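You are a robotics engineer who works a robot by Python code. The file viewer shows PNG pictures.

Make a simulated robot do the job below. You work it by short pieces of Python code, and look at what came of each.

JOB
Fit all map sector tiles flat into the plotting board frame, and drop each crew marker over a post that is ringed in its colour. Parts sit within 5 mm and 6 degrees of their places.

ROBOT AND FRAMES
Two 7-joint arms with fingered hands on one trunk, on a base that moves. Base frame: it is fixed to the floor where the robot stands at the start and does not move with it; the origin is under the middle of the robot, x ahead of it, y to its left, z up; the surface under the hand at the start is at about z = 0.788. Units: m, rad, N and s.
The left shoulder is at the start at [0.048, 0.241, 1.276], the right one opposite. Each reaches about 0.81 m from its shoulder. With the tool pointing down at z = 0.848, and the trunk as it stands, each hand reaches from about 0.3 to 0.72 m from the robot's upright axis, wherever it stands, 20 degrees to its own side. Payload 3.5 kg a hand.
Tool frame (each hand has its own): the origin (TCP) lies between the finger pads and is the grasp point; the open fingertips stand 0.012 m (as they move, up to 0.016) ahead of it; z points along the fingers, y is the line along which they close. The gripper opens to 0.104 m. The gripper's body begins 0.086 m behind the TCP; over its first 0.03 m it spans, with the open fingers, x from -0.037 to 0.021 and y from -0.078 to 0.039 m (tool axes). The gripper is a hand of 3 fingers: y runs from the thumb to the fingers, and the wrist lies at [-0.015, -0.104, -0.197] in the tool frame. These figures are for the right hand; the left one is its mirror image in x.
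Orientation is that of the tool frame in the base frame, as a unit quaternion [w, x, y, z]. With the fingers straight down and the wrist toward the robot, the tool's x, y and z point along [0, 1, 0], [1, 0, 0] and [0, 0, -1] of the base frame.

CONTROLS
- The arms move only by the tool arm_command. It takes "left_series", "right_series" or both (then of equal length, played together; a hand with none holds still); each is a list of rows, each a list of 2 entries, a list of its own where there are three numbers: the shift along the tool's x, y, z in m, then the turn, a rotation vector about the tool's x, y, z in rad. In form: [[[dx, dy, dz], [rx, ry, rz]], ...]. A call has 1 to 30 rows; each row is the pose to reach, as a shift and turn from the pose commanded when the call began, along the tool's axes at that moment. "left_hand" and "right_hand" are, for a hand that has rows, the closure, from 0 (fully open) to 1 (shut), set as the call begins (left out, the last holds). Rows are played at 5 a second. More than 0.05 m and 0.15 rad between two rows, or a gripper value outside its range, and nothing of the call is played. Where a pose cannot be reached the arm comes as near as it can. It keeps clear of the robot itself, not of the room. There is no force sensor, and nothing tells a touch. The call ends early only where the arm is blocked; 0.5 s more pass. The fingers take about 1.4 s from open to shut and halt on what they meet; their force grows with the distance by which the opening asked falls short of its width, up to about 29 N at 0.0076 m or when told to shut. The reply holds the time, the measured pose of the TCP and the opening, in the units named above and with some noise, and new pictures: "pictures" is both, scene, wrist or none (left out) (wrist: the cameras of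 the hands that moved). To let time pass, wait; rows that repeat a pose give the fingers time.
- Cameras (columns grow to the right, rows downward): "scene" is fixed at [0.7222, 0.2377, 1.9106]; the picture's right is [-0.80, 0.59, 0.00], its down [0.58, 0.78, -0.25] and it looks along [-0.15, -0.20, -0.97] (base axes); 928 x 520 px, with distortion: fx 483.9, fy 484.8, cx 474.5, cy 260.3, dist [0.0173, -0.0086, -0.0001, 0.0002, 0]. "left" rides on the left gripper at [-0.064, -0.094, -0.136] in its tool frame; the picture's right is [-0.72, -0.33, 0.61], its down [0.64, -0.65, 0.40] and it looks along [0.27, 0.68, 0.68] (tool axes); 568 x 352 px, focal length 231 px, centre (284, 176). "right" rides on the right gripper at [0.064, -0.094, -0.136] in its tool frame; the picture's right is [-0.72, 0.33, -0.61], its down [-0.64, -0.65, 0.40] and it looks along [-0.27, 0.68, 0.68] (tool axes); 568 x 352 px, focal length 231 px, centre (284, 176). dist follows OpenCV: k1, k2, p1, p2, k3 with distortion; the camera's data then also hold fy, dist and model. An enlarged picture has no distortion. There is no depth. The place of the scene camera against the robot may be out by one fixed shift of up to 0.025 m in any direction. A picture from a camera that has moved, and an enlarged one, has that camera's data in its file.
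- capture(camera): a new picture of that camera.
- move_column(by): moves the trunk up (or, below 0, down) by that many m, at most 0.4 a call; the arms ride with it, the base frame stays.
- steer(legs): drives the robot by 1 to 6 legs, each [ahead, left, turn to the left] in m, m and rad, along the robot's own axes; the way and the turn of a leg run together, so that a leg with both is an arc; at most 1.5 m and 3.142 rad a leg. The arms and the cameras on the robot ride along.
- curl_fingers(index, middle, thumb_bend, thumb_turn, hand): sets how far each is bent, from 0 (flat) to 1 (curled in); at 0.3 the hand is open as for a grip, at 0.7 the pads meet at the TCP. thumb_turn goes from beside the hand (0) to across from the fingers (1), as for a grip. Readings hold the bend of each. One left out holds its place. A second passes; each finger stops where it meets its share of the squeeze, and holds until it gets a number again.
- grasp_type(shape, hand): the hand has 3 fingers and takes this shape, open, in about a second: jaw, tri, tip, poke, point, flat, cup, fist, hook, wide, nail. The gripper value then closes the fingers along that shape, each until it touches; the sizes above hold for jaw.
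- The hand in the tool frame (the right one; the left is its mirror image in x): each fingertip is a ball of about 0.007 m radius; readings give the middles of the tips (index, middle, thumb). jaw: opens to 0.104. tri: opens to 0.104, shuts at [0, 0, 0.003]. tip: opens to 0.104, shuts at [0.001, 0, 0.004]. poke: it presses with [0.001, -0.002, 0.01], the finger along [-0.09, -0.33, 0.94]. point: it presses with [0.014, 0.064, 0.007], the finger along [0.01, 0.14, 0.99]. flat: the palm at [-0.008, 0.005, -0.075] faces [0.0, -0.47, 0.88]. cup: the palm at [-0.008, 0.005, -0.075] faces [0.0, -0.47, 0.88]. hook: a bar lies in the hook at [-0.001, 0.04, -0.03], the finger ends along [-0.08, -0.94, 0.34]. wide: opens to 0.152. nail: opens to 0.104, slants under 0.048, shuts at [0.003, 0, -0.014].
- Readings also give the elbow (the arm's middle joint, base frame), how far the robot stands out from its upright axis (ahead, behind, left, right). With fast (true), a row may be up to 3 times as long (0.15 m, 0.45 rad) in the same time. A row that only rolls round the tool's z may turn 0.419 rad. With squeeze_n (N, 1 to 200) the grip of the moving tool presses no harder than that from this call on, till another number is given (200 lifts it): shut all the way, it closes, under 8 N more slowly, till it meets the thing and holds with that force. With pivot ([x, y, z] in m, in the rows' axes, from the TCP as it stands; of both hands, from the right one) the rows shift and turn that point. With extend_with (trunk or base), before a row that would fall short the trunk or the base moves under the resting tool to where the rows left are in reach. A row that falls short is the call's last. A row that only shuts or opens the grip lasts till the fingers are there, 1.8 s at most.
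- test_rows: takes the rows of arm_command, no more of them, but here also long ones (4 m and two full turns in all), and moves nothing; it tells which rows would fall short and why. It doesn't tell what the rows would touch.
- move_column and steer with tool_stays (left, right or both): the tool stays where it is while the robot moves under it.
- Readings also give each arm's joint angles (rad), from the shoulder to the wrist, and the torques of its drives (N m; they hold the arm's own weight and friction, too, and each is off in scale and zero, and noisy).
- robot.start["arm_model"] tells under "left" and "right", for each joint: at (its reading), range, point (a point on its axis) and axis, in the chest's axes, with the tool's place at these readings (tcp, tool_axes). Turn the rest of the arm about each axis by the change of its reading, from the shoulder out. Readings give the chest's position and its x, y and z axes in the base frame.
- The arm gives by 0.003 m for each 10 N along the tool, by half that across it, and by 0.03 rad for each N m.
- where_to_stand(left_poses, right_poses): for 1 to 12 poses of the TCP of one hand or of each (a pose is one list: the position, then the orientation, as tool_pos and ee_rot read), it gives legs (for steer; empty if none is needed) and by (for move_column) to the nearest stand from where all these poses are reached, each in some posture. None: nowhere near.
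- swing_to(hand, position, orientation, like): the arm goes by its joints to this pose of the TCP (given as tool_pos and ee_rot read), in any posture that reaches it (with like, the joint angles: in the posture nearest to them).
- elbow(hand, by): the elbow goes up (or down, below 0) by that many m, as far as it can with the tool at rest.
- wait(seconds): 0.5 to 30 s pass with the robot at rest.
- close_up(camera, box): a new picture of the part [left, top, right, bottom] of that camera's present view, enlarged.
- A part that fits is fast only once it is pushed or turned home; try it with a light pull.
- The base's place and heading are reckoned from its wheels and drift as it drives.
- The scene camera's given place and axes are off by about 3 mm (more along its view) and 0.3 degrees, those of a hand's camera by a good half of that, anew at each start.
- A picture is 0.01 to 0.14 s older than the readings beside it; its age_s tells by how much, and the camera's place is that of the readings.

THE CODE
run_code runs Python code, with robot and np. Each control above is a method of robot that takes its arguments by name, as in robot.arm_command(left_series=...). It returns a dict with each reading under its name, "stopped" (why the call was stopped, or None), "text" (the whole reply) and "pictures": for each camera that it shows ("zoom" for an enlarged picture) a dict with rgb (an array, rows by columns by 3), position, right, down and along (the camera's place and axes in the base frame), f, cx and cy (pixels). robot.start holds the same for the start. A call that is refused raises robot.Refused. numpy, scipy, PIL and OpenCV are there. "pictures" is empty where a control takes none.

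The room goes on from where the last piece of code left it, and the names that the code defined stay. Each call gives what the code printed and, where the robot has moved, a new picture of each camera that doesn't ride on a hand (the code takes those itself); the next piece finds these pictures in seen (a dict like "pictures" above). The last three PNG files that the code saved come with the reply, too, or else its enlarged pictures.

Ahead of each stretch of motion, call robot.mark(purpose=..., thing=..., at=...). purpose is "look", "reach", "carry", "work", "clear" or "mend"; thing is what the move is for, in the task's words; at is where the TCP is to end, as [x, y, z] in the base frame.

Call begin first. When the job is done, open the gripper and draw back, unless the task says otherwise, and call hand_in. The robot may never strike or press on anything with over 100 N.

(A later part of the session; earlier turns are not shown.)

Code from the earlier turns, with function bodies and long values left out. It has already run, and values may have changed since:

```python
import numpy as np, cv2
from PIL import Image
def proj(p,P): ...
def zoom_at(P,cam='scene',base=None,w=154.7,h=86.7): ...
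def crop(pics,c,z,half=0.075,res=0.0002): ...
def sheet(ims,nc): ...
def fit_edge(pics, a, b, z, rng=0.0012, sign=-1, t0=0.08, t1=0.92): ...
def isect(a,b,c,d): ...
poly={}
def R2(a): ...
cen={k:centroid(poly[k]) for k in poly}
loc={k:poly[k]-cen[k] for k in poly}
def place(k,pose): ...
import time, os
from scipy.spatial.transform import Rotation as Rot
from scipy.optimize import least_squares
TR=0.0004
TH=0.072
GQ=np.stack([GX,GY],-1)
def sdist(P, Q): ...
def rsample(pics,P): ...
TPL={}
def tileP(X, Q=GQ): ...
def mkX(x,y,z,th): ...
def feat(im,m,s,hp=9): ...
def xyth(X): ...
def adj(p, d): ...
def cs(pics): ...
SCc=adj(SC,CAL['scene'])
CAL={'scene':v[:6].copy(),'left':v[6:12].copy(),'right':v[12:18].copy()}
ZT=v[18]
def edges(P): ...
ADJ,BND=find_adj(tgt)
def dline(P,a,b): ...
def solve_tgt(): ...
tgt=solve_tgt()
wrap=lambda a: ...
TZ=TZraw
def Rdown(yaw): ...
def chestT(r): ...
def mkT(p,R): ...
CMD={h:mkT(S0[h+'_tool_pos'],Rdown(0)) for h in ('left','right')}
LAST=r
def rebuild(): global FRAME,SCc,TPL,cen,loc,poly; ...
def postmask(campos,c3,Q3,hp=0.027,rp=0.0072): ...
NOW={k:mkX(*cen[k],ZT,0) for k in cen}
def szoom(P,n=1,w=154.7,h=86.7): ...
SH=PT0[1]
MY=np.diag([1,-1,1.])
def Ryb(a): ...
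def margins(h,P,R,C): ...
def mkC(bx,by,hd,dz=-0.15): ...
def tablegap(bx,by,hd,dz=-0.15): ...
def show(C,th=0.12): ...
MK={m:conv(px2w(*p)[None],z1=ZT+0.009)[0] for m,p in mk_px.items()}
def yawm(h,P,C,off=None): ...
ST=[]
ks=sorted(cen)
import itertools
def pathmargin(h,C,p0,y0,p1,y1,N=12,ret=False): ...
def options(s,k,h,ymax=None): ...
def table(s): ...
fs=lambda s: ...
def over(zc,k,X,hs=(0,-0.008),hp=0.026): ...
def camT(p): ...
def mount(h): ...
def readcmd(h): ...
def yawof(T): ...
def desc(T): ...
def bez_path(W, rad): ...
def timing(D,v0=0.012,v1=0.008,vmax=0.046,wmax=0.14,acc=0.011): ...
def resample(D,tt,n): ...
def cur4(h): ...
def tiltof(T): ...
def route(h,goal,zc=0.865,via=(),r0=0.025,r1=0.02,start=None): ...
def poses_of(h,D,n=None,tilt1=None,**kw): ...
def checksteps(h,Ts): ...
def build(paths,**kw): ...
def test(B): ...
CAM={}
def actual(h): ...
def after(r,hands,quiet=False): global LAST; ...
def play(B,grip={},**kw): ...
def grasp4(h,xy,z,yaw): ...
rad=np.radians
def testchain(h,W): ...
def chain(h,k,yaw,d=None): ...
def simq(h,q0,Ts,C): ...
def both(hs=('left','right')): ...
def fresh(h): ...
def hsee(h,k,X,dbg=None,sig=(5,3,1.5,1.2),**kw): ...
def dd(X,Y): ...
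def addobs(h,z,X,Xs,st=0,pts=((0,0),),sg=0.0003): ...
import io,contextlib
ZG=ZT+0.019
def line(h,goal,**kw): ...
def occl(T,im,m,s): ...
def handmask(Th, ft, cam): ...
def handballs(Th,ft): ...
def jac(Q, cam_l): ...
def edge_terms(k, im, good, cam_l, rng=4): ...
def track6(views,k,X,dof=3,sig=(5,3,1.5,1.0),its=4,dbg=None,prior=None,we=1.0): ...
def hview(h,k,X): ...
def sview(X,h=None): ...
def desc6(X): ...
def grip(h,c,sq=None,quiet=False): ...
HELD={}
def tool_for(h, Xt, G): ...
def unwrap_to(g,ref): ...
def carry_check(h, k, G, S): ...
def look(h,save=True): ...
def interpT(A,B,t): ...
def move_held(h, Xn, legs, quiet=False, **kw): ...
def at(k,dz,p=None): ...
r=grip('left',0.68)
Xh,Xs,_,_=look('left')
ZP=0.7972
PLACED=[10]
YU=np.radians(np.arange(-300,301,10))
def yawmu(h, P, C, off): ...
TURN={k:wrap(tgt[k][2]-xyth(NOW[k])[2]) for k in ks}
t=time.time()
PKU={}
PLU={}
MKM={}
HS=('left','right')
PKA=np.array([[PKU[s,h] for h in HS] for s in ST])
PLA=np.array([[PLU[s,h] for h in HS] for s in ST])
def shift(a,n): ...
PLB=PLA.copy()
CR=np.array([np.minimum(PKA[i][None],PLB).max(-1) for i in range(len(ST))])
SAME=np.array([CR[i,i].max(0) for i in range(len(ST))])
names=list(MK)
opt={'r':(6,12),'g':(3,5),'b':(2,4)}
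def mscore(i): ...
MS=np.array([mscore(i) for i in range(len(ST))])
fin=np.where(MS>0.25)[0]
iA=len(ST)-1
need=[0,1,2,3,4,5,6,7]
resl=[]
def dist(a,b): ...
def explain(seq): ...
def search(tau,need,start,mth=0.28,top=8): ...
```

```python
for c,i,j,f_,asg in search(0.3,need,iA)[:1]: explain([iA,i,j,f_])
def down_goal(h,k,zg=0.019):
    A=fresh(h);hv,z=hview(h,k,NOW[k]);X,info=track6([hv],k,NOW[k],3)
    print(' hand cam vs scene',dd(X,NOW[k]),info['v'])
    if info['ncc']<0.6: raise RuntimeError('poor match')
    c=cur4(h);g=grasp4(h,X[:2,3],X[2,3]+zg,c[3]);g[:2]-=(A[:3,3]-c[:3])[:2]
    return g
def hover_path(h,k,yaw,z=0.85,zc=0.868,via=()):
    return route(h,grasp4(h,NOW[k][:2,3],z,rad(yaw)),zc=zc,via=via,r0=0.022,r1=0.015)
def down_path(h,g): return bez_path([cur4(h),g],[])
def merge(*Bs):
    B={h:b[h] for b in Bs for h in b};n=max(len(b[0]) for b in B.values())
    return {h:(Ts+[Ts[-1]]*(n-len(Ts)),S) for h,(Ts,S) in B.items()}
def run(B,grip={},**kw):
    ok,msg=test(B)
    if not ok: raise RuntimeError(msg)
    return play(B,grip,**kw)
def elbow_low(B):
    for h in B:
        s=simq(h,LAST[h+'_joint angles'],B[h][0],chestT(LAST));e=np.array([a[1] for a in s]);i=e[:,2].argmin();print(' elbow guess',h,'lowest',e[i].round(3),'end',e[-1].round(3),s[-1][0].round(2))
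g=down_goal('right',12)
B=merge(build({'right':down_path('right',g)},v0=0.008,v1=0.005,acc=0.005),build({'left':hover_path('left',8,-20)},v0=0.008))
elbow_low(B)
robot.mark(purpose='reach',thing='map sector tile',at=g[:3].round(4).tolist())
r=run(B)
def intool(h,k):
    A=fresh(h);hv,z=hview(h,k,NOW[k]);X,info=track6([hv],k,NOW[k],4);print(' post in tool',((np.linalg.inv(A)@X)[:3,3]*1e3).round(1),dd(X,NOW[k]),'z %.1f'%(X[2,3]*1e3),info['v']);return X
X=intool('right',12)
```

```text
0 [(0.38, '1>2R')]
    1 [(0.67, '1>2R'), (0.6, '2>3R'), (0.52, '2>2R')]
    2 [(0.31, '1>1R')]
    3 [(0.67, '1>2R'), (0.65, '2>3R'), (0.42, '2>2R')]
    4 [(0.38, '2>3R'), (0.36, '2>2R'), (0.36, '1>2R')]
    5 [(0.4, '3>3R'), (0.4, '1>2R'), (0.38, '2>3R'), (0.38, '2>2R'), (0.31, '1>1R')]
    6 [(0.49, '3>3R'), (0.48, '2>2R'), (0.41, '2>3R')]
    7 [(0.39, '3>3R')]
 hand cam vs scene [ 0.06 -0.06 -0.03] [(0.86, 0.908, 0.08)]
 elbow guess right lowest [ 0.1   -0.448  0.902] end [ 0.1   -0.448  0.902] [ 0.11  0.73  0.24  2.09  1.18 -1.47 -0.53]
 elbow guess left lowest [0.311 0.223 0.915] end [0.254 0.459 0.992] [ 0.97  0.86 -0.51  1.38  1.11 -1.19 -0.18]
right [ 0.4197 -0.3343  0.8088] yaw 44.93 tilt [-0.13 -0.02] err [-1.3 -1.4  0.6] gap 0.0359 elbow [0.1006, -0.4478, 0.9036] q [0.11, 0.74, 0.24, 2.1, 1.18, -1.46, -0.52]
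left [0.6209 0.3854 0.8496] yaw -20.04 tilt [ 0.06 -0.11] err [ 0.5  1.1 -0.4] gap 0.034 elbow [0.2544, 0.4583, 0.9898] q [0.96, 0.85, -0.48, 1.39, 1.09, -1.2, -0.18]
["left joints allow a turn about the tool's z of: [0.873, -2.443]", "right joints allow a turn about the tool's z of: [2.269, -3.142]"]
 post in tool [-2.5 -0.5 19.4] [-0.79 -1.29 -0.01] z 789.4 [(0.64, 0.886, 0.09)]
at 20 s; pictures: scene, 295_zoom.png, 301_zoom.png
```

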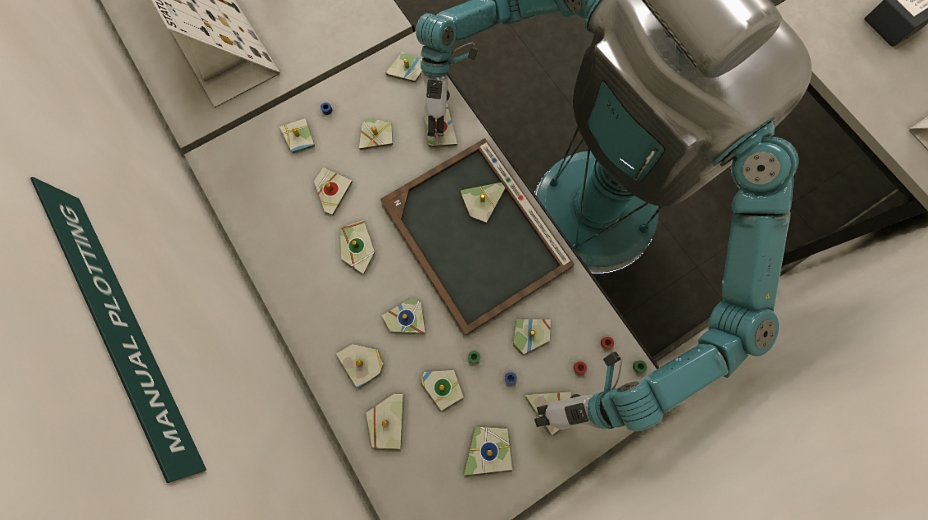

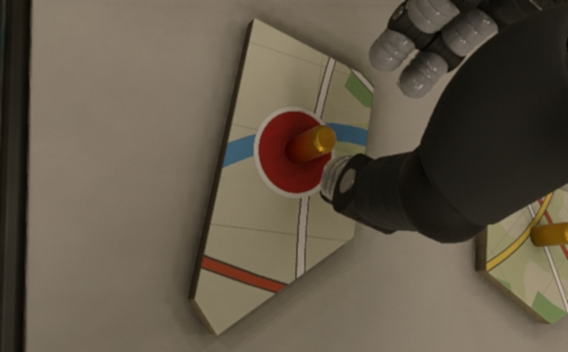

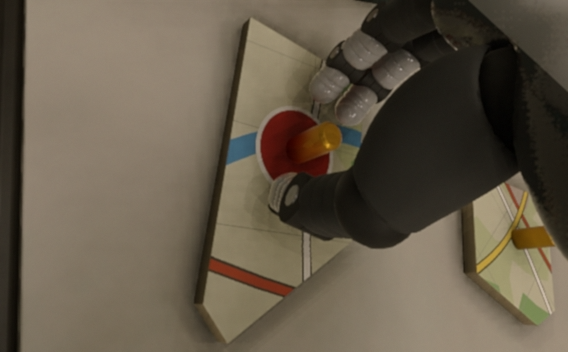

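```python
import inspect
def log6(D): return np.r_[D[:3,3],Rot.from_matrix(D[:3,:3]).as_rotvec()]
def exp6(d): return mkT(d[:3],Rot.from_rotvec(d[3:]).as_matrix())
def track6(views,k,X,dof=3,sig=(5,3,1.5,1.0),its=4,dbg=None,prior=None,we=1.0):
    T,mt=TPL[k];X=X.copy();X0=X.copy();free=[0,1,5] if dof==3 else ([0,1,2,5] if dof==4 else list(range(6)))
    for s in sig:
        for it in range(its):
            H=np.zeros((6,6));bv=np.zeros(6);infos=[];shown=[];P=tileP(X)
            for pics,mask in views:
                cam=np.asarray(pics[0]['position']);cl=X[:3,:3].T@(cam-X[:3,3])
                im,vv=rsample(pics,P);m=mt&vv&~postmask(cam,X[:3,3],P,0.027,0.0075)
                if mask is not None:
                    idx=np.nonzero(m);m[idx]=mask(P[idx])
                m2=occl(T,im,m,s) if m.sum()>400 else m&False
                me=cv2.erode(m2.astype(np.uint8),np.ones((3,3),np.uint8))>0
                if me.sum()<400: infos.append((0,0,0));continue
                A=feat(T,m2,s,5);B=feat(im,m2,s,5);B=B*np.sqrt((A[me]**2).sum()/(B[me]**2).sum())
                gx,gy=np.gradient((A+B)/2,TR,axis=(0,1));Jx,Jy=jac(GQ[me],cl)
                J=(gx[me][:,:,None]*Jx[:,None]+gy[me][:,:,None]*Jy[:,None]).reshape(-1,6);r=(A-B)[me].ravel()
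                rms=max(np.sqrt(np.mean(r**2)),0.006);w=1/(1+(r/(3*rms))**2)/(rms**2*250)
                H+=J.T@(J*w[:,None]);bv+=J.T@(w*r);ncc=float((A[me]*B[me]).sum()/(A[me]**2).sum());ep=np.zeros((0,2));em=0
                if we>0 and s<=3:
                    Je,re_,ep=edge_terms(k,im,m2,cl,rng=4 if s>1.2 else 2.5)
                    if len(re_):
                        w=we/(1+(re_/(0.0002*s))**2)/(0.00015**2*12);H+=Je.T@(Je*w[:,None]);bv+=Je.T@(w*re_);em=float(np.median(abs(re_))*1e3)
                infos.append((round(float(m2.sum()/mt.sum()),2),round(ncc,3),round(em,2)));shown.append((im,m2,ep))
            if not shown: return X,dict(n=0,ncc=0,v=infos)
            fr=free if s<=3 else [0,1,5];Hd,bd,Xd=H.copy(),bv.copy(),X.copy()
            e0=log6(np.linalg.inv(X)@X0);pw=1/np.array(prior or [0.02,0.02,0.002,0.08,0.08,0.3])**2
            H+=np.diag(pw);bv+=pw*e0;d=np.zeros(6);d[fr]=np.linalg.solve(H[np.ix_(fr,fr)],bv[fr])
            X=X@exp6(d)
            if np.linalg.norm(d[:3])<2e-5*s and np.linalg.norm(d[3:])<4e-4*s: break
    sd=np.sqrt(np.diag(np.linalg.inv(H[np.ix_(free,free)])))*np.array([1e3]*3+[57.3]*3)[free]
    if dbg is not None:
        for im,m2,ep in shown:
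            o=im.copy();o[~m2]*=0.6;o=np.clip(o*1.15,0,255).astype(np.uint8)[::-1,::-1].copy()
            cv2.polylines(o,[np.round((TH-loc[k][:,::-1])/TR*16).astype(np.int32)],True,(255,0,255),1,cv2.LINE_AA,4)
            for q in ep[::2]: o[int(round((TH-q[0])/TR)),int(round((TH-q[1])/TR))]=(0,255,255)
            cv2.putText(o,'%d'%k,(5,25),0,0.8,(255,255,255),2);dbg.append(o)
    Hr=Hd+np.diag(1/np.array([0.02,0.02,0.02,0.3,0.3,0.3])**2)
    return X,dict(n=max(i[0] for i in infos),ncc=max(i[1] for i in infos),v=infos,sd=sd.round(2).tolist(),obs=(Xd@exp6(np.linalg.solve(Hr,bd)),np.linalg.inv(Hr)))
def hiddenby(k,X,cam):
    def f(P):
        cl=X[:3,:3].T@(cam-X[:3,3]);Pl=(P-X[:3,3])@X[:3,:3];vis=np.ones(P.shape[:-1],bool)
        for zz in (0,-0.004,-0.008):
            t=(zz-cl[2])/(Pl[...,2]-cl[2]);Q=cl[:2]+(Pl[...,:2]-cl[:2])*t[...,None];vis&=~((sdist(loc[k],Q)>-0.002)&(t<0.999))
        return vis
    return f
def otherposts(j,cam,skip=()):
    def f(P):
        vis=np.ones(P.shape[:-1],bool)
        for i,Y in NOW.items():
            if i!=j and i not in skip and np.linalg.norm(Y[:2,3]-NOW[j][:2,3])<0.16: vis&=~postmask(cam,Y[:3,3],P,0.027,0.0075)
        return vis
    return f
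def andm(*fs): return lambda P:np.logical_and.reduce([f(P) for f in fs])
FLOOR=np.diag(np.array([7e-5,7e-5,7e-5,0.0015,0.0015,0.001])**2)
BASE_E=np.eye(4)   # scene-world from reported base frame
def statics(h,k,Xh,E,dbg=None,nmax=3,maxd=0.24):
    # placed or loose tiles that the hand camera sees
    cam=adj(CAM[h],CAL[h]);c=[];Ei=np.linalg.inv(E);hm=handmask(actual(h),LAST[h+'_fingertips'],cam['position']);obs=[]
    for j,Y in NOW.items():
        if j==k or j in [a[0] for a in HELD.values()]: continue
        Yr=Ei@Y;P=tileP(Yr,np.vstack([loc[j]*0.8,loc[j]*0.4]));uv=proj(cam,P);d=np.linalg.norm(Y[:2,3]-Xh[:2,3])
        ok=(uv[:,0]>0)&(uv[:,0]<568)&(uv[:,1]>0)&(uv[:,1]<352)&((P-cam['position'])@cam['along']>0)
        ok&=HANDSIL[h][uv[:,1].clip(0,351).astype(int),uv[:,0].clip(0,567).astype(int)]==0
        if ok.mean()>0.3 and d<maxd: c.append((d/ok.mean(),j))
    for _,j in sorted(c)[:nmax]:
        Yr=Ei@NOW[j];hv=hview(h,j,Yr)
        if hv is None: continue
        ms=[hm,otherposts(j,cam['position'],(k,)),silmask(h,cam)]+([hiddenby(k,Xh,cam['position'])] if k is not None else [])
        Y,info=track6([(hv[0][0],andm(*ms))],j,Yr,4,dbg=dbg,sig=(3,1.5,1.0))
        if info['ncc']>0.75 and info['n']>0.2: obs.append((j,info['obs'],info['v'][0]))
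    return obs
def silmask(h,cam):
    def f(P):
        uv=proj(cam,P);return HANDSIL[h][uv[...,1].clip(0,351).astype(int),uv[...,0].clip(0,567).astype(int)]==0
    return f
sil=np.zeros((352,568),np.uint8);cv2.fillPoly(sil,[np.array([(0,170),(25,172),(45,154),(140,134),(200,118),(225,122),(232,150),(225,175),(262,210),(275,250),(262,282),(240,282),(185,248),(150,285),(100,325),(95,352),(0,352)])],1)
HANDSIL={'left':sil,'right':sil[:,::-1].copy()}
def fuse(h,hobs,sobs,stat,X0,E0):
    c=adj(CAM[h],CAL[h])['position'];Tc=mkT(c,np.eye(3));Ti=np.linalg.inv(Tc)
    Wt=lambda C:np.linalg.cholesky(np.linalg.inv(C+FLOOR)).T
    def parts(v): return E0@Tc@exp6(v[:6])@Ti,X0@exp6(v[6:12])
    def f(v):
        E,X=parts(v);r=[v[:3]/[0.0015,0.0015,0.001],v[3:6]/0.004]
        if hobs: r.append(Wt(hobs[1])@log6(np.linalg.inv(E@hobs[0])@X))
        else: r.append(v[6:12]*10)
        if sobs: r.append(Wt(sobs[1])@log6(np.linalg.inv(sobs[0])@X))
        for j,(Y,C),_ in stat: r.append(Wt(C+FLOOR)@log6(np.linalg.inv(E@Y)@NOW[j]))
        return np.concatenate(r)
    s=least_squares(f,np.zeros(12),x_scale=1e-3,loss='soft_l1',f_scale=2.0);E,X=parts(s.x);C=np.linalg.inv(s.jac.T@s.jac)
    return X,E,(np.sqrt(np.diag(C))[6:]*np.array([1e3]*3+[57.3]*3)).round(2),s.fun,s.x
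def look(h,save=True,nmax=3,verbose=True):
    k,G=HELD[h];A=fresh(h);X0=A@G;dbg=[];hv,z=hview(h,k,X0)
    Xh,ih=track6([hv],k,X0,6,dbg=dbg)
    if ih['ncc']<0.6:
        best=(ih['ncc'],Xh,ih,dbg)
        for a in (-8,8):
            d2=[];X2,i2=track6([hv],k,X0@mkX(0,0,0,rad(a)),6,dbg=d2)
            if i2['ncc']>best[0]: best=(i2['ncc'],X2,i2,d2)
        _,Xh,ih,dbg=best
    G2=np.linalg.inv(A)@Xh;HELD[h]=(k,G2);Xw=BASE_E@Xh
    p=szoom(Xw[:3,3]);Xs,isn=track6([(p,handmask(BASE_E@A,LAST[h+'_fingertips'],p[0]['position']))],k,Xw,3,dbg=dbg,sig=(3,1.5,1.0))
    sok=isn['ncc']>0.55 and isn['n']>0.12 and np.abs(dd(Xs,Xw)/[4,4,1.0]).max()<1
    stat=statics(h,k,Xh,BASE_E,dbg,nmax) if nmax else []
    X,E,sd,res,vv=fuse(h,ih['obs'],isn['obs'] if sok else None,stat,Xw,BASE_E)
    if verbose:
        print(' in tool',desc6(np.diag([1,-1,-1,1.])@G2),ih['v'],'| scene',dd(Xs,X),isn['v'],'used' if sok else 'NOT used','| statics',[(j,v_) for j,_,v_ in stat])
        print(' FUSED',desc6(X),'sd',sd,'maxres %.1f'%abs(res).max(),'cam err',(vv[:3]*1e3).round(1))
    if save:
        cam=np.vstack([CAM[h]['rgb'],np.zeros((9,568,3),np.uint8)]);Image.fromarray(np.hstack(dbg[:4]+[cam])).save('a.png')
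    return X
def resee(kk,sig=(3,1.2),show=True):
    for k in kk:
        X,info=track6([sview(NOW[k])],k,NOW[k],3,sig=sig)
        good=info['ncc']>0.8 and info['n']>0.35
        if show: print(' tile',k,'moved',dd(X,NOW[k]),('off target %s'%dd(X,at(k,0))) if k in PLACED else '',info['v'],'' if good else 'IGNORED')
        if good: NOW[k]=X
resee([10])
r=grip('right',1.0,8);print(r['right_fingertips'])
HELD['right']=(12,np.linalg.inv(actual('right'))@X)
Xn=look('right')
```

```text
tile 10 moved [-0.15 -0.11 -0.05] off target [-0.54 -0.26 -0.23] [(0.97, 0.979, 0.07)] 
right [ 0.42   -0.334   0.8089] yaw 44.94 tilt [-0.16 -0.02] err [-0.9 -1.   0.7] gap 0.003 elbow [0.1006, -0.4478, 0.9036] q [0.11, 0.74, 0.24, 2.1, 1.18, -1.46, -0.52]
["right joints allow a turn about the tool's z of: [2.269, -3.142]"]
[[0.0055, 0.0097, 0.0038], [-0.0108, 0.0062, 0.0041], [0.0011, -0.0103, 0.0032]]
 in tool [ -2.01   0.1  -19.43] th -134.93 tilt [-0.24  0.17] [(0.67, 0.888, 0.09)] | scene [-0.03 -0.06  0.03] [(0.51, 0.945, 0.08)] used | statics [(11, (0.74, 0.912, 0.13)), (10, (0.86, 0.963, 0.21))]
 FUSED [ 422.06 -334.26  789.43] th 0.04 tilt [-0.08 -0.16] sd [0.07 0.1  0.16 0.11 0.14 0.06] maxres 1.5 cam err [0.9 1.5 0. ]
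at 22 s; pictures: scene
```

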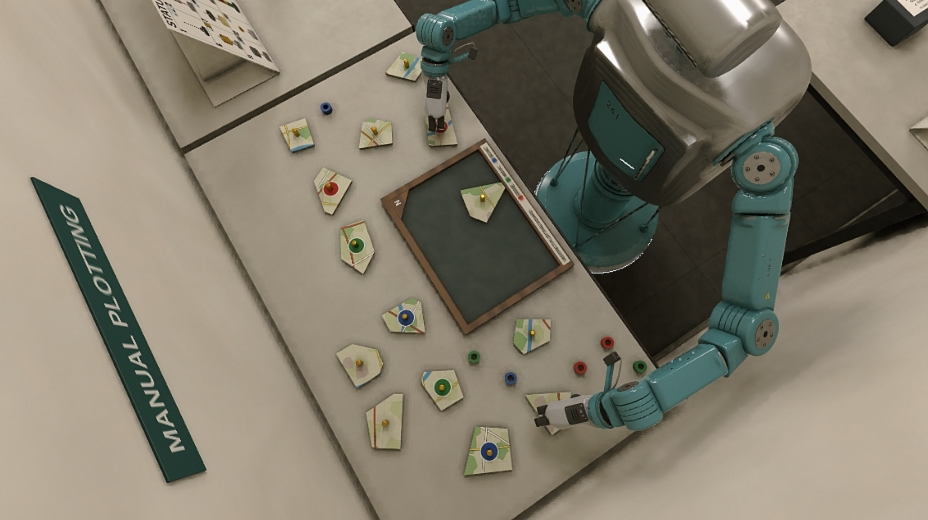

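```python
def gaps(poses):
    E={k:edges(place(k,p)) for k,p in poses.items()};out=[]
    for k,i,m,j in ADJ:
        if k not in poses or m not in poses: continue
        a,b=E[k][i];c,e=E[m][j]
        if np.linalg.norm(b-a)<np.linalg.norm(e-c): a,b,c,e=c,e,a,b
        for g_ in dline(np.array([c,e]),a,b): out.append((k,m,g_))
    for k,i,j in BND:
        if k in poses:
            for g_ in -dline(np.array(E[k][i]),*edges(FRAME)[j]): out.append((k,'cut' if j==3 else 'F',g_))
    return out
def aim(k,show=True):
    free=[j for j in ks if j not in PLACED];fixed={j:xyth(NOW[j]) for j in PLACED}
    def P(x): return {**fixed,**{j:tgt[j]+x[3*i:3*i+3] for i,j in enumerate(free)}}
    def f(x):
        r=[]
        for a,b,g_ in gaps(P(x)):
            if a in fixed and (b in fixed or isinstance(b,str)): continue
            r.append((0.55 if b=='F' else 1)*np.exp(-g_/0.001))
        return np.r_[r,x*np.tile([60,60,4],len(free))]
    s=least_squares(f,np.zeros(3*len(free)),x_scale=1e-3);Ps=P(s.x)
    if show: print(' aim',k,((Ps[k]-tgt[k])*[1e3,1e3,57.3]).round(2),'least later gap %.2f'%(1e3*min(g_ for a,b,g_ in gaps(Ps) if b!='F' and not(a in fixed and (b in fixed or b=='cut')))));showgaps(k,Ps[k])
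    return Ps[k]
def showgaps(k,p):
    G=[(b if a==k else a,g_) for a,b,g_ in gaps({**{j:xyth(NOW[j]) for j in PLACED},k:np.array(p)}) if k in (a,b)]
    print(' gaps',' '.join('%s:%.1f/%.1f'%(G[i][0],G[i][1]*1e3,G[i+1][1]*1e3) for i in range(0,len(G),2)));return G
AIM={}
def carry_plan(h,turn=None,dz=0.014,via=(),zc=0.877):
    k,G=HELD[h];AIM[k]=aim(k);Xt=np.linalg.inv(BASE_E)@at(k,dz,AIM[k]);X0=actual(h)@G
    turn=wrap(xyth(Xt)[2]-xyth(X0)[2]) if turn is None else rad(turn)
    g=unwrap_to(tool_for(h,Xt,G),cur4(h)[3]+turn)
    D=route(h,g,zc=zc,r0=0.045,r1=0.025,via=via);B=build({h:D},v0=0.006,v1=0.005,acc=0.009)
    Dw=D[::3].copy();Dw[:,:3]=Dw[:,:3]@BASE_E[:3,:3].T+BASE_E[:3,3];Dw[:,3]+=xyth(BASE_E)[2]
    print(' goal',g[:3].round(4),'yaw %.1f'%np.degrees(g[3]),'clear',carry_check(h,k,G,Dw));elbow_low(B);return B,g
B,g=carry_plan('right');ok,msg=test(B);print(msg)
if ok:
    robot.mark(purpose='carry',thing='map sector tile',at=g[:3].round(4).tolist())
    r=play(B);Xn=look('right');print(dd(Xn,at(12,0,AIM[12])))
```

```text
aim 12 [-0.64 -0.16  0.07] least later gap 0.96
 gaps F:0.6/0.7 cut:1.2/1.2
 goal [ 0.5282 -0.1997  0.8306] yaw 154.2 clear (np.float64(6.0), 'tile 10')
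 elbow guess right lowest [ 0.102 -0.452  0.906] end [ 0.368 -0.332  1.041] [ 1.45  0.39 -1.21  0.91  1.73 -1.94 -2.13]
20 rows: every row is in reach
right [ 0.528  -0.2018  0.8298] yaw 154.19 tilt [-0.34 -0.1 ] err [-0.2 -2.  -0.8] gap 0.003 elbow [0.3706, -0.3333, 1.0489] q [1.48, 0.41, -1.31, 0.92, 1.81, -1.9, -2.13]
["right joints allow a turn about the tool's z of: [4.712, -1.047]"]
 in tool [ -1.2    0.2  -18.89] th -131.77 tilt [ 2.37 -2.  ] [(0.69, 0.89, 0.11)] | scene [ 0.02  0.08 -0.06] [(0.57, 0.914, 0.08)] used | statics []
 FUSED [ 527.14 -200.56  810.64] th 112.37 tilt [-3.07 -1.52] sd [0.14 0.17 0.53 0.2  0.19 0.09] maxres 1.2 cam err [-1.9  0.1 -0.4]
[-2.03 -2.6   3.14]
at 26 s; pictures: scene, a.png
```

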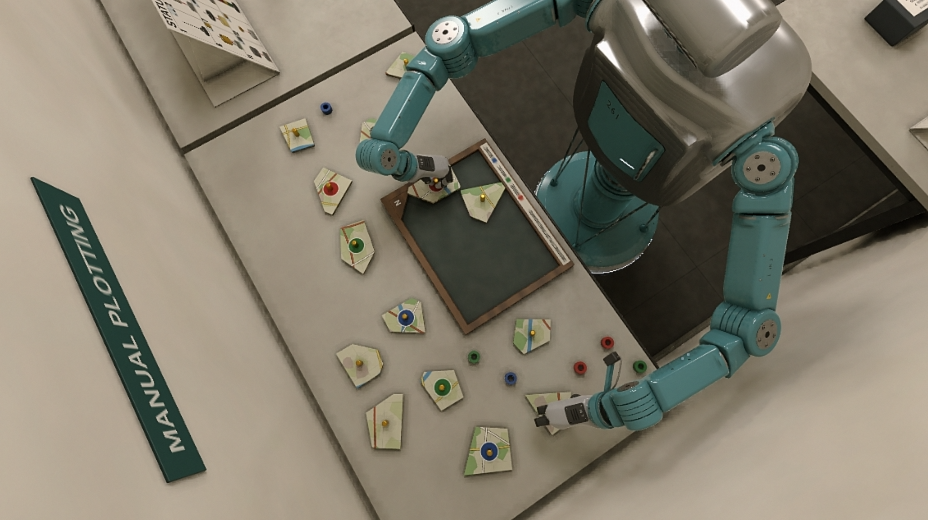

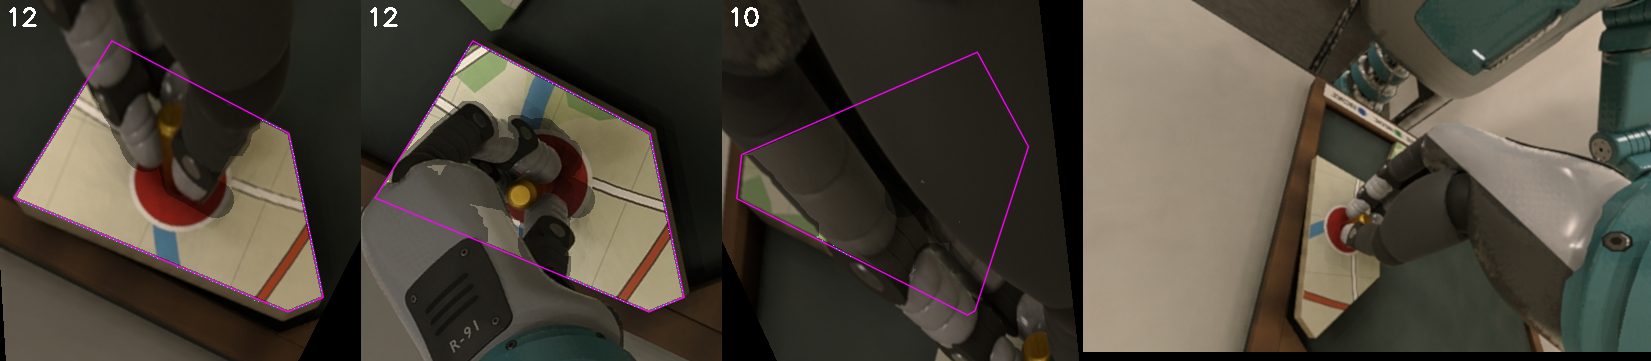

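```python
def entry(k,rmax=0.0015,want=0.002):
    fixed={j:xyth(NOW[j]) for j in PLACED}
    def G(x): return np.array([g_+(0.0007 if b=='F' else 0) for a,b,g_ in gaps({**fixed,k:AIM[k]+x}) if k in (a,b)])
    def f(x): return np.r_[np.exp(-G(x)/0.0007)*6,x[:2]/rmax*0.35,x[2]*40]
    s=least_squares(f,np.zeros(3),x_scale=1e-3);print(' entry',(s.x*[1e3,1e3,57.3]).round(2),end='');showgaps(k,AIM[k]+s.x);return AIM[k]+s.x,G(s.x).min() if len(G(s.x)) else 1
def mv(h,X,legs,**kw):
    Ei=np.linalg.inv(BASE_E);robot.mark(purpose='carry',thing=kw.pop('thing','map sector tile'),at=(Ei@legs[-1][0]@np.linalg.inv(X)@BASE_E@CMD[h])[:3,3].round(4).tolist())
    return move_held(h,Ei@X,[(Ei@Y,n) for Y,n in legs],**kw)
def report(k,X): print(' off aim',dd(X,at(k,0,AIM[k])),'dz %.1f'%((X[2,3]-ZP)*1e3),end='');showgaps(k,xyth(X))
k=12;pe,gm=entry(k)
r=mv('right',Xn,[(at(k,0.010,pe),2),(at(k,0.003,pe),2)]);Xn=look('right');print(dd(Xn,at(k,0,pe)));report(k,Xn)
```

```text
entry [-0.58  1.44  0.04] gaps F:2.0/2.1 cut:2.6/2.7
right [ 0.5317 -0.1985  0.8207] yaw 151.09 tilt [2.95 1.31] err [ 1.5 -1.7  0.5] gap 0.0027 elbow [0.3694, -0.3316, 1.0453] q [1.46, 0.39, -1.28, 0.84, 1.83, -1.88, -2.16]
["right joints allow a turn about the tool's z of: [4.712, -1.047]"]
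 in tool [ -1.63  -0.16 -18.57] th -131.45 tilt [-1.97  0.06] [(0.68, 0.886, 0.1)] | scene [-0.96  1.11  0.28] [(0.53, 0.33, 0.17)] NOT used | statics []
 FUSED [ 531.92 -196.06  802.22] th 109.59 tilt [3.97 3.  ] sd [1.63 1.69 1.11 0.27 0.31 0.25] maxres 0.0 cam err [ 0. -0.  0.]
[3.34 0.47 0.32]
 off aim [2.76 1.9  0.35] dz 5.0 gaps F:2.3/3.1 cut:0.9/1.0
at 27 s; pictures: scene, a.png
```

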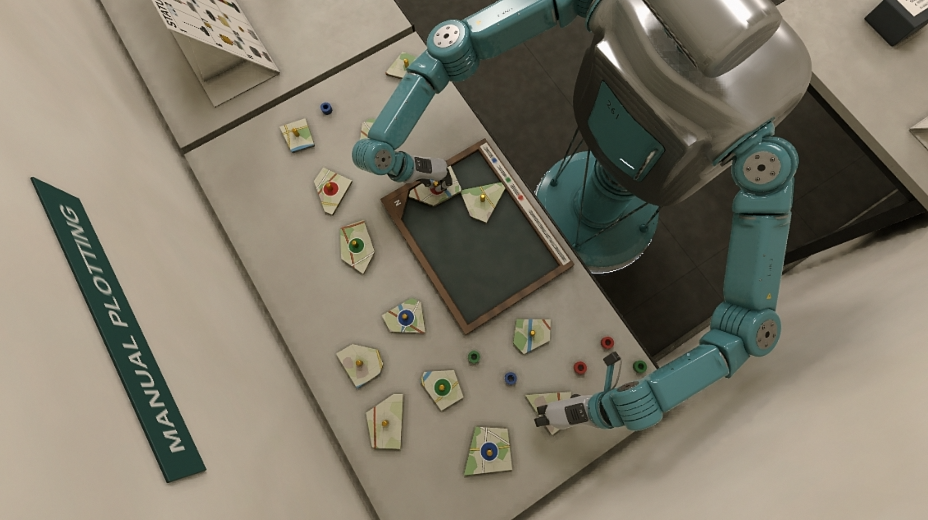

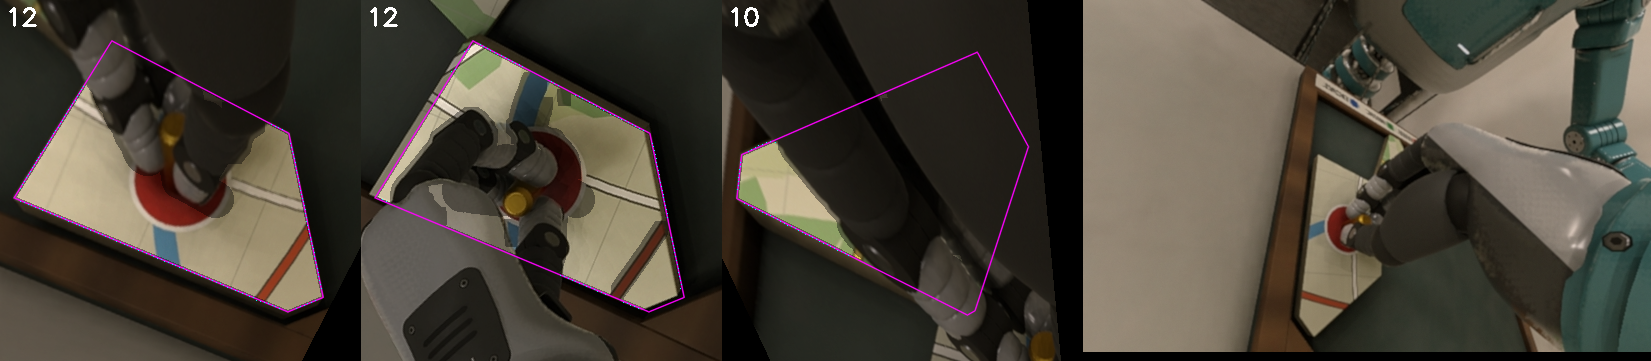

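```python
def scene_track(h,k,Xw,dbg=None):
    p=szoom(Xw[:3,3]);vw=[(p,handmask(BASE_E@actual(h),LAST[h+'_fingertips'],p[0]['position']) if h else None)];c=[]
    for o in ((0,0),(.002,.002),(-.002,.002),(.002,-.002),(-.002,-.002)):
        X0=Xw.copy();X0[:2,3]+=o;X,i=track6(vw,k,X0,3,sig=(6,3),its=4,we=0);c.append((i['ncc']*min(1,i['n']/0.2),len(c),X))
        if i['ncc']>0.85 and i['n']>0.25: break
    return track6(vw,k,max(c,key=lambda a:a[0])[2],3,dbg=dbg,sig=(3,1.5,1.0))
def look(h,save=True,nmax=3,verbose=True):
    k,G=HELD[h];A=fresh(h);X0=A@G;dbg=[];hv,z=hview(h,k,X0)
    Xh,ih=track6([hv],k,X0,6,dbg=dbg,sig=(7,5,3,3,1.5,1.0))
    if ih['ncc']<0.7:
        best=(ih['ncc'],Xh,ih,dbg)
        for a in (-7,7):
            d2=[];X2,i2=track6([hv],k,X0@mkX(0,0,0,rad(a)),6,dbg=d2,sig=(7,5,3,3,1.5,1.0))
            if i2['ncc']>best[0]: best=(i2['ncc'],X2,i2,d2)
        _,Xh,ih,dbg=best
    G2=np.linalg.inv(A)@Xh;HELD[h]=(k,G2);Xw=BASE_E@Xh
    Xs,isn=scene_track(h,k,Xw,dbg)
    sok=isn['ncc']>0.55 and isn['n']>0.12 and np.abs(dd(Xs,Xw)/[5,5,1.0]).max()<1
    E0=BASE_E.copy()
    if sok: E0[:2,3]+=Xs[:2,3]-Xw[:2,3]
    stat=statics(h,k,Xh,E0,dbg,nmax) if nmax else []
    X,E,sd,res,vv=fuse(h,ih['obs'],isn['obs'] if sok else None,stat,Xw,BASE_E)
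    if verbose:
        print(' in tool',desc6(np.diag([1,-1,-1,1.])@G2),ih['v'],'| scene',dd(Xs,X),isn['v'],'used' if sok else 'NOT used','| statics',[(j,v_) for j,_,v_ in stat])
        print(' FUSED',desc6(X),'sd',sd,'maxres %.1f'%abs(res).max(),'cam err',(vv[:3]*1e3).round(1))
    if save:
        cam=np.vstack([CAM[h]['rgb'],np.zeros((9,568,3),np.uint8)]);Image.fromarray(np.hstack(dbg[:4]+[cam])).save('a.png')
    return X
resee([10]);Xn=look('right');report(12,Xn);print('corner heights',((tileP(Xn,loc[12])[:,2]-ZP)*1e3).round(1),tileP(Xn,loc[12])[:,:2].round(4))
def vertex_view(k,i):
    P=poly[k][i];im=crop(cs(TZ[k]),P,ZT,0.01,0.00005).copy()
    cv2.polylines(im,[np.round((P[::-1]+0.01-poly[k][:,::-1])/0.00005).astype(np.int32)],True,(255,0,255),1);cv2.putText(im,'%d/%d'%(k,i),(5,25),0,0.8,(255,255,255),2);return im
z=zoom_at([0.488,-0.156,0.80],'scene',SCc,60,33.6)
vv_=[(12,4),(10,2),(0,4),(13,3),(5,3),(4,0),(0,0),(8,1),(4,3)]
Image.fromarray(sheet([vertex_view(*a) for a in vv_]+[z['rgb'][60:460,264:664]],5)).save('b.png')
```

```text
tile 10 moved [-0.01  0.13  0.02] off target [-0.55 -0.13 -0.21] [(0.97, 0.958, 0.08)] 
 in tool [ -1.64  -0.18 -18.58] th -131.43 tilt [-2.03  0.11] [(0.68, 0.893, 0.09)] | scene [ 0.02  0.05 -0.09] [(0.62, 0.943, 0.08)] used | statics []
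 FUSED [ 528.33 -194.75  802.36] th 109.56 tilt [3.99 2.88] sd [0.2  0.14 0.46 0.15 0.16 0.08] maxres 2.5 cam err [-3.7  1.3  0.1]
 off aim [-0.84  3.2   0.33] dz 5.2 gaps F:3.4/4.2 cut:4.2/4.4
corner heights [ 6.2 -0.2 -0.1  5.7 10.4] [[ 0.468  -0.2237]
 [ 0.5863 -0.2296]
 [ 0.5977 -0.2195]
 [ 0.5628 -0.1624]
 [ 0.4838 -0.1516]]
at 27 s; pictures: a.png, b.png
```

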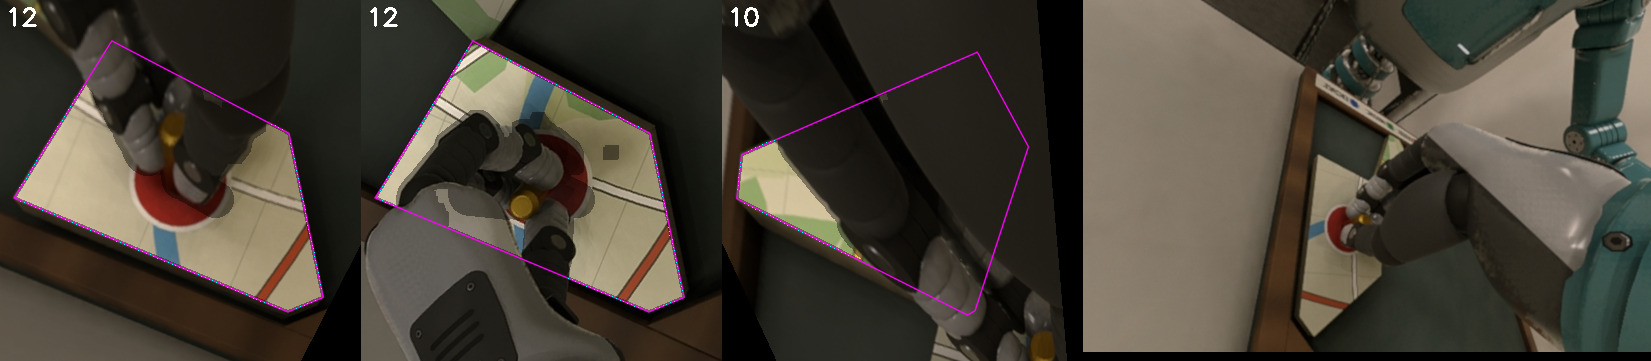

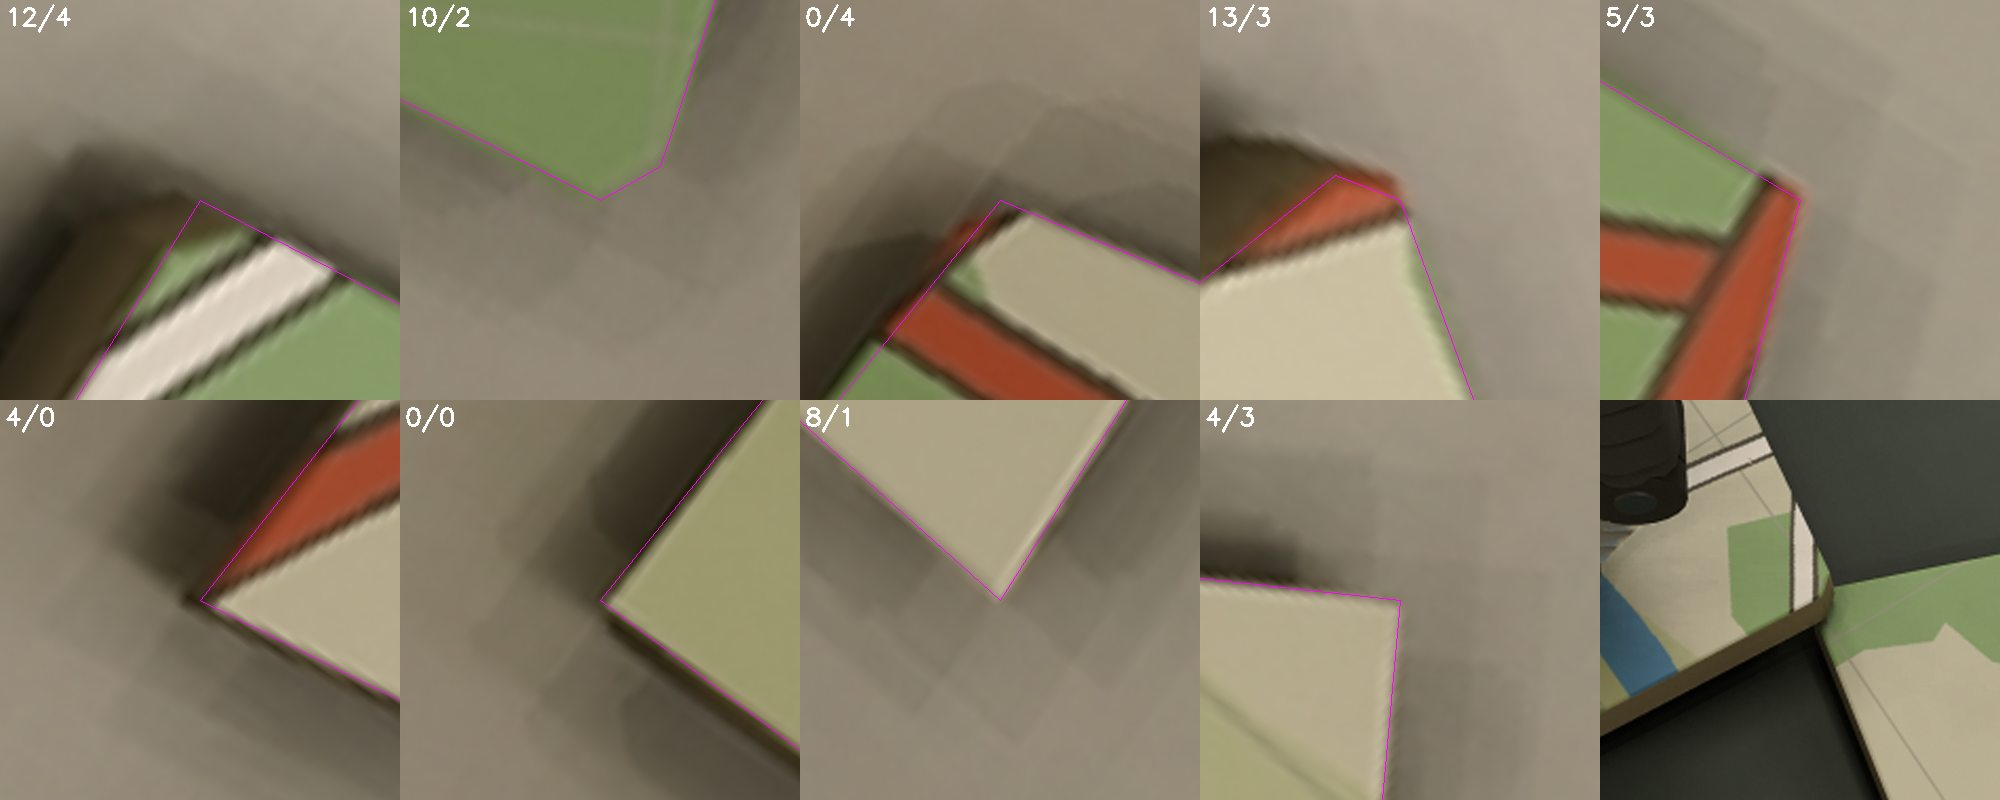

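```python
def cpt(k,i,c,r): return poly[k][i]+0.01-np.array([r,c])*0.00005-cen[k]
OUT={k:loc[k].copy() for k in loc}
OUT[12]=np.vstack([loc[12][:4],cpt(12,4,243,222),cpt(12,4,178,238)])
a,b,_=fit_edge(cs(TZ[0]),poly[0][4],poly[0][0],ZT,t0=0.35,t1=0.95);print((a-poly[0][4])*1e3,(b-poly[0][0])*1e3)
t0a=cpt(0,4,212,205);a_,b_=a-cen[0],b-cen[0];t0b=a_+(b_-a_)*(((cpt(0,4,162,220)-a_)@(b_-a_))/((b_-a_)@(b_-a_)))
loc[0]=loc[0].copy();loc[0][4]=isect(loc[0][3],loc[0][4],a_,b_);loc[0][0]=isect(loc[0][0],loc[0][1],a_,b_)
OUT[0]=np.vstack([loc[0][:4],t0a,t0b]);loc[13]=loc[13].copy();OUT[13]=loc[13].copy()
with contextlib.redirect_stdout(io.StringIO()) as o_s: tgt=solve_tgt()
print(o_s.getvalue()[:200])
def outl(k,p): return OUT[k]@R2(p[2]).T+p[:2]
def sep(P,Q): return max(max(dline(Q,a,b).min() for a,b in edges(P)),max(dline(P,a,b).min() for a,b in edges(Q)))
adjs={(k,m) for k,i,m,j in ADJ}
XTRA=[(k,m) for k in ks for m in ks if k<m and (k,m) not in adjs and sep(outl(k,tgt[k]),outl(m,tgt[m]))<0.006]
print([(k,m,round(sep(outl(k,tgt[k]),outl(m,tgt[m]))*1e3,2)) for k,m in XTRA])
_g0=gaps
def gaps(poses):
    out=_g0(poses)
    for k,m in XTRA:
        if k in poses and m in poses: s=sep(outl(k,poses[k]),outl(m,poses[m]));out+=[(k,m,s),(k,m,s)]
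    return out
k=12;AIM[k]=aim(k);pe,gm=entry(k);report(k,Xn)
```

```text
[0.50799606 0.63003654] [-0.29469263 -0.3654893 ]
gap tile-tile 1.12 tile-frame 0.87 res [-0.01  0.02  0.    0.05 -0.03 -0.05 -0.01 -0.03  0.01 -0.01 -0.08  0.2
 -0.03 -0.01 -0.02  0.03  0.    0.01 -0.22  0.36  0.16 -0.1  -0.08  0.03
 -0.    0.08 -0.
[(0, 13, np.float64(0.9)), (2, 13, np.float64(5.6)), (4, 5, np.float64(4.66)), (4, 8, np.float64(0.59)), (9, 10, np.float64(2.04)), (10, 12, np.float64(0.21))]
 aim 12 [-0.25 -0.5   0.28] least later gap 0.74
 gaps F:0.1/0.6 cut:0.7/0.8 10:0.7/0.7
 entry [3.89 2.74 2.3 ] gaps F:0.7/6.0 cut:1.1/1.8 10:1.2/1.2
 off aim [-1.24  3.53  0.1 ] dz 5.2 gaps F:3.4/4.2 cut:4.2/4.4 10:-2.9/-2.9
at 27 s; pictures: none, as the robot has not moved
```

```python
XOFF={(k,m):max(0,0.0011-sep(outl(k,tgt[k]),outl(m,tgt[m])))*0.8 for k,m in XTRA}
def gaps(poses):
    out=_g0(poses)
    for k,m in XTRA:
        if k in poses and m in poses: s=sep(outl(k,poses[k]),outl(m,poses[m]))+XOFF[k,m];out+=[(k,m,s),(k,m,s)]
    return out
def entry(k,rmax=0.0015):
    fixed={j:xyth(NOW[j]) for j in PLACED}
    def G(x): return np.array([g_+(0.0008 if b=='F' else 0) for a,b,g_ in gaps({**fixed,k:AIM[k]+x}) if k in (a,b)]+[0.01])
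    def f(x): return np.r_[np.exp(-G(x)/0.0007)*6,x[:2]/rmax*0.5,x[2]*250]
    s=least_squares(f,np.zeros(3),x_scale=1e-3,bounds=([-rmax,-rmax,-0.008],[rmax,rmax,0.008]));print(' entry',(s.x*[1e3,1e3,57.3]).round(2),end='');showgaps(k,AIM[k]+s.x);return AIM[k]+s.x,G(s.x).min()
k=12;AIM[k]=aim(k);pe,gm=entry(k)
Xup=Xn.copy();Xup[2,3]+=0.005;Xup[:2,3]+=(pe[:2]-Xn[:2,3])*0.3
Ei=np.eye(4);robot.mark(purpose='mend',thing='map sector tile',at=(at(k,0.0095,pe)@np.linalg.inv(Xn)@CMD['right'])[:3,3].round(4).tolist())
r=move_held('right',Xn,[(Xup,1),(at(k,0.0105,pe),2),(at(k,0.0095,pe),1)]);Xn=look('right');print(dd(Xn,at(k,0,pe)));report(k,Xn)
```

```text
aim 12 [-0.46 -0.35  0.17] least later gap 0.96
 gaps F:0.3/0.6 cut:1.0/1.0 10:1.2/1.2
 entry [0.31 0.38 0.12] gaps F:0.6/1.2 cut:1.1/1.2 10:1.1/1.1
right [ 0.531  -0.201   0.8266] yaw 151.06 tilt [-0.79 -1.61] err [ 0.4 -2.4  1.9] gap 0.0027 elbow [0.3645, -0.3393, 1.0455] q [1.47, 0.43, -1.3, 0.95, 1.79, -1.85, -2.08]
["right joints allow a turn about the tool's z of: [4.538, -1.047]"]
 in tool [ -0.76   1.01 -18.58] th -131.03 tilt [ 1.5 -2.2] [(0.69, 0.882, 0.11)] | scene [ 0.24  0.61 -0.04] [(0.56, 0.947, 0.11)] used | statics []
 FUSED [ 530.31 -198.85  806.24] th 109.99 tilt [-3.41 -1.94] sd [0.15 0.17 0.54 0.19 0.19 0.09] maxres 1.8 cam err [-2.6  2.2 -1.8]
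[ 0.65 -1.1   0.52]
 off aim [ 0.96 -0.71  0.64] dz 9.0 gaps F:-1.0/0.7 cut:0.0/0.2 10:2.4/2.4
at 28 s; pictures: scene, a.png
```

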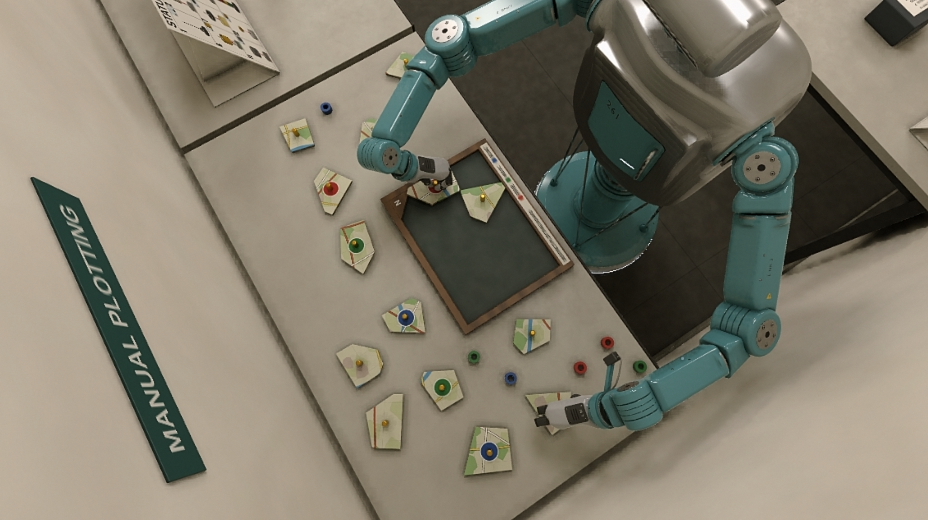

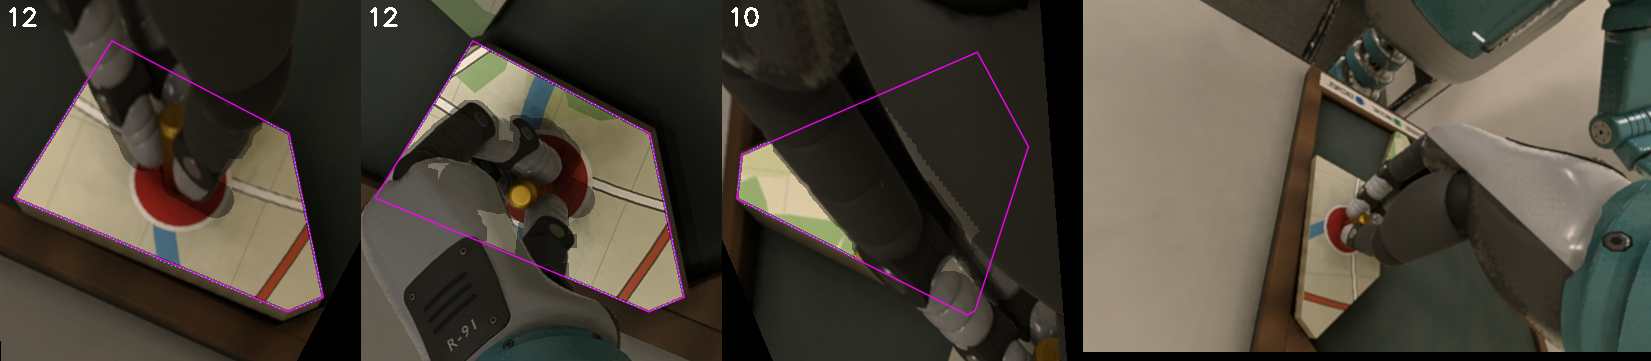

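```python
r=mv('right',Xn,[(at(k,0.007,pe),2),(at(k,0.0005,AIM[k]*0.5+pe*0.5),2)]);Xn=look('right');report(k,Xn);print('corner heights',((tileP(Xn,loc[k])[:,2]-ZP)*1e3).round(1))
```

```text
right [ 0.5295 -0.2001  0.8169] yaw 150.40 tilt [2.75 0.52] err [-0.9 -1.3  0.8] gap 0.0027 elbow [0.3661, -0.336, 1.0404] q [1.44, 0.41, -1.27, 0.86, 1.82, -1.86, -2.15]
["right joints allow a turn about the tool's z of: [4.712, -1.047]"]
 in tool [ -0.67   1.1  -18.27] th -131.07 tilt [ 1.62 -2.05] [(0.69, 0.888, 0.1)] | scene [ 0.16  0.4  -0.08] [(0.61, 0.955, 0.1)] used | statics []
 FUSED [ 529.21 -198.24  797.62] th 109.24 tilt [ 0.1  -0.04] sd [0.15 0.14 0.43 0.16 0.17 0.08] maxres 1.2 cam err [-1.7  1.1 -0.9]
 off aim [-0.14 -0.1  -0.12] dz 0.4 gaps F:0.4/0.4 cut:0.9/1.0 10:1.2/1.2
corner heights [0.3 0.4 0.4 0.5 0.5]
at 29 s; pictures: scene, a.png
```

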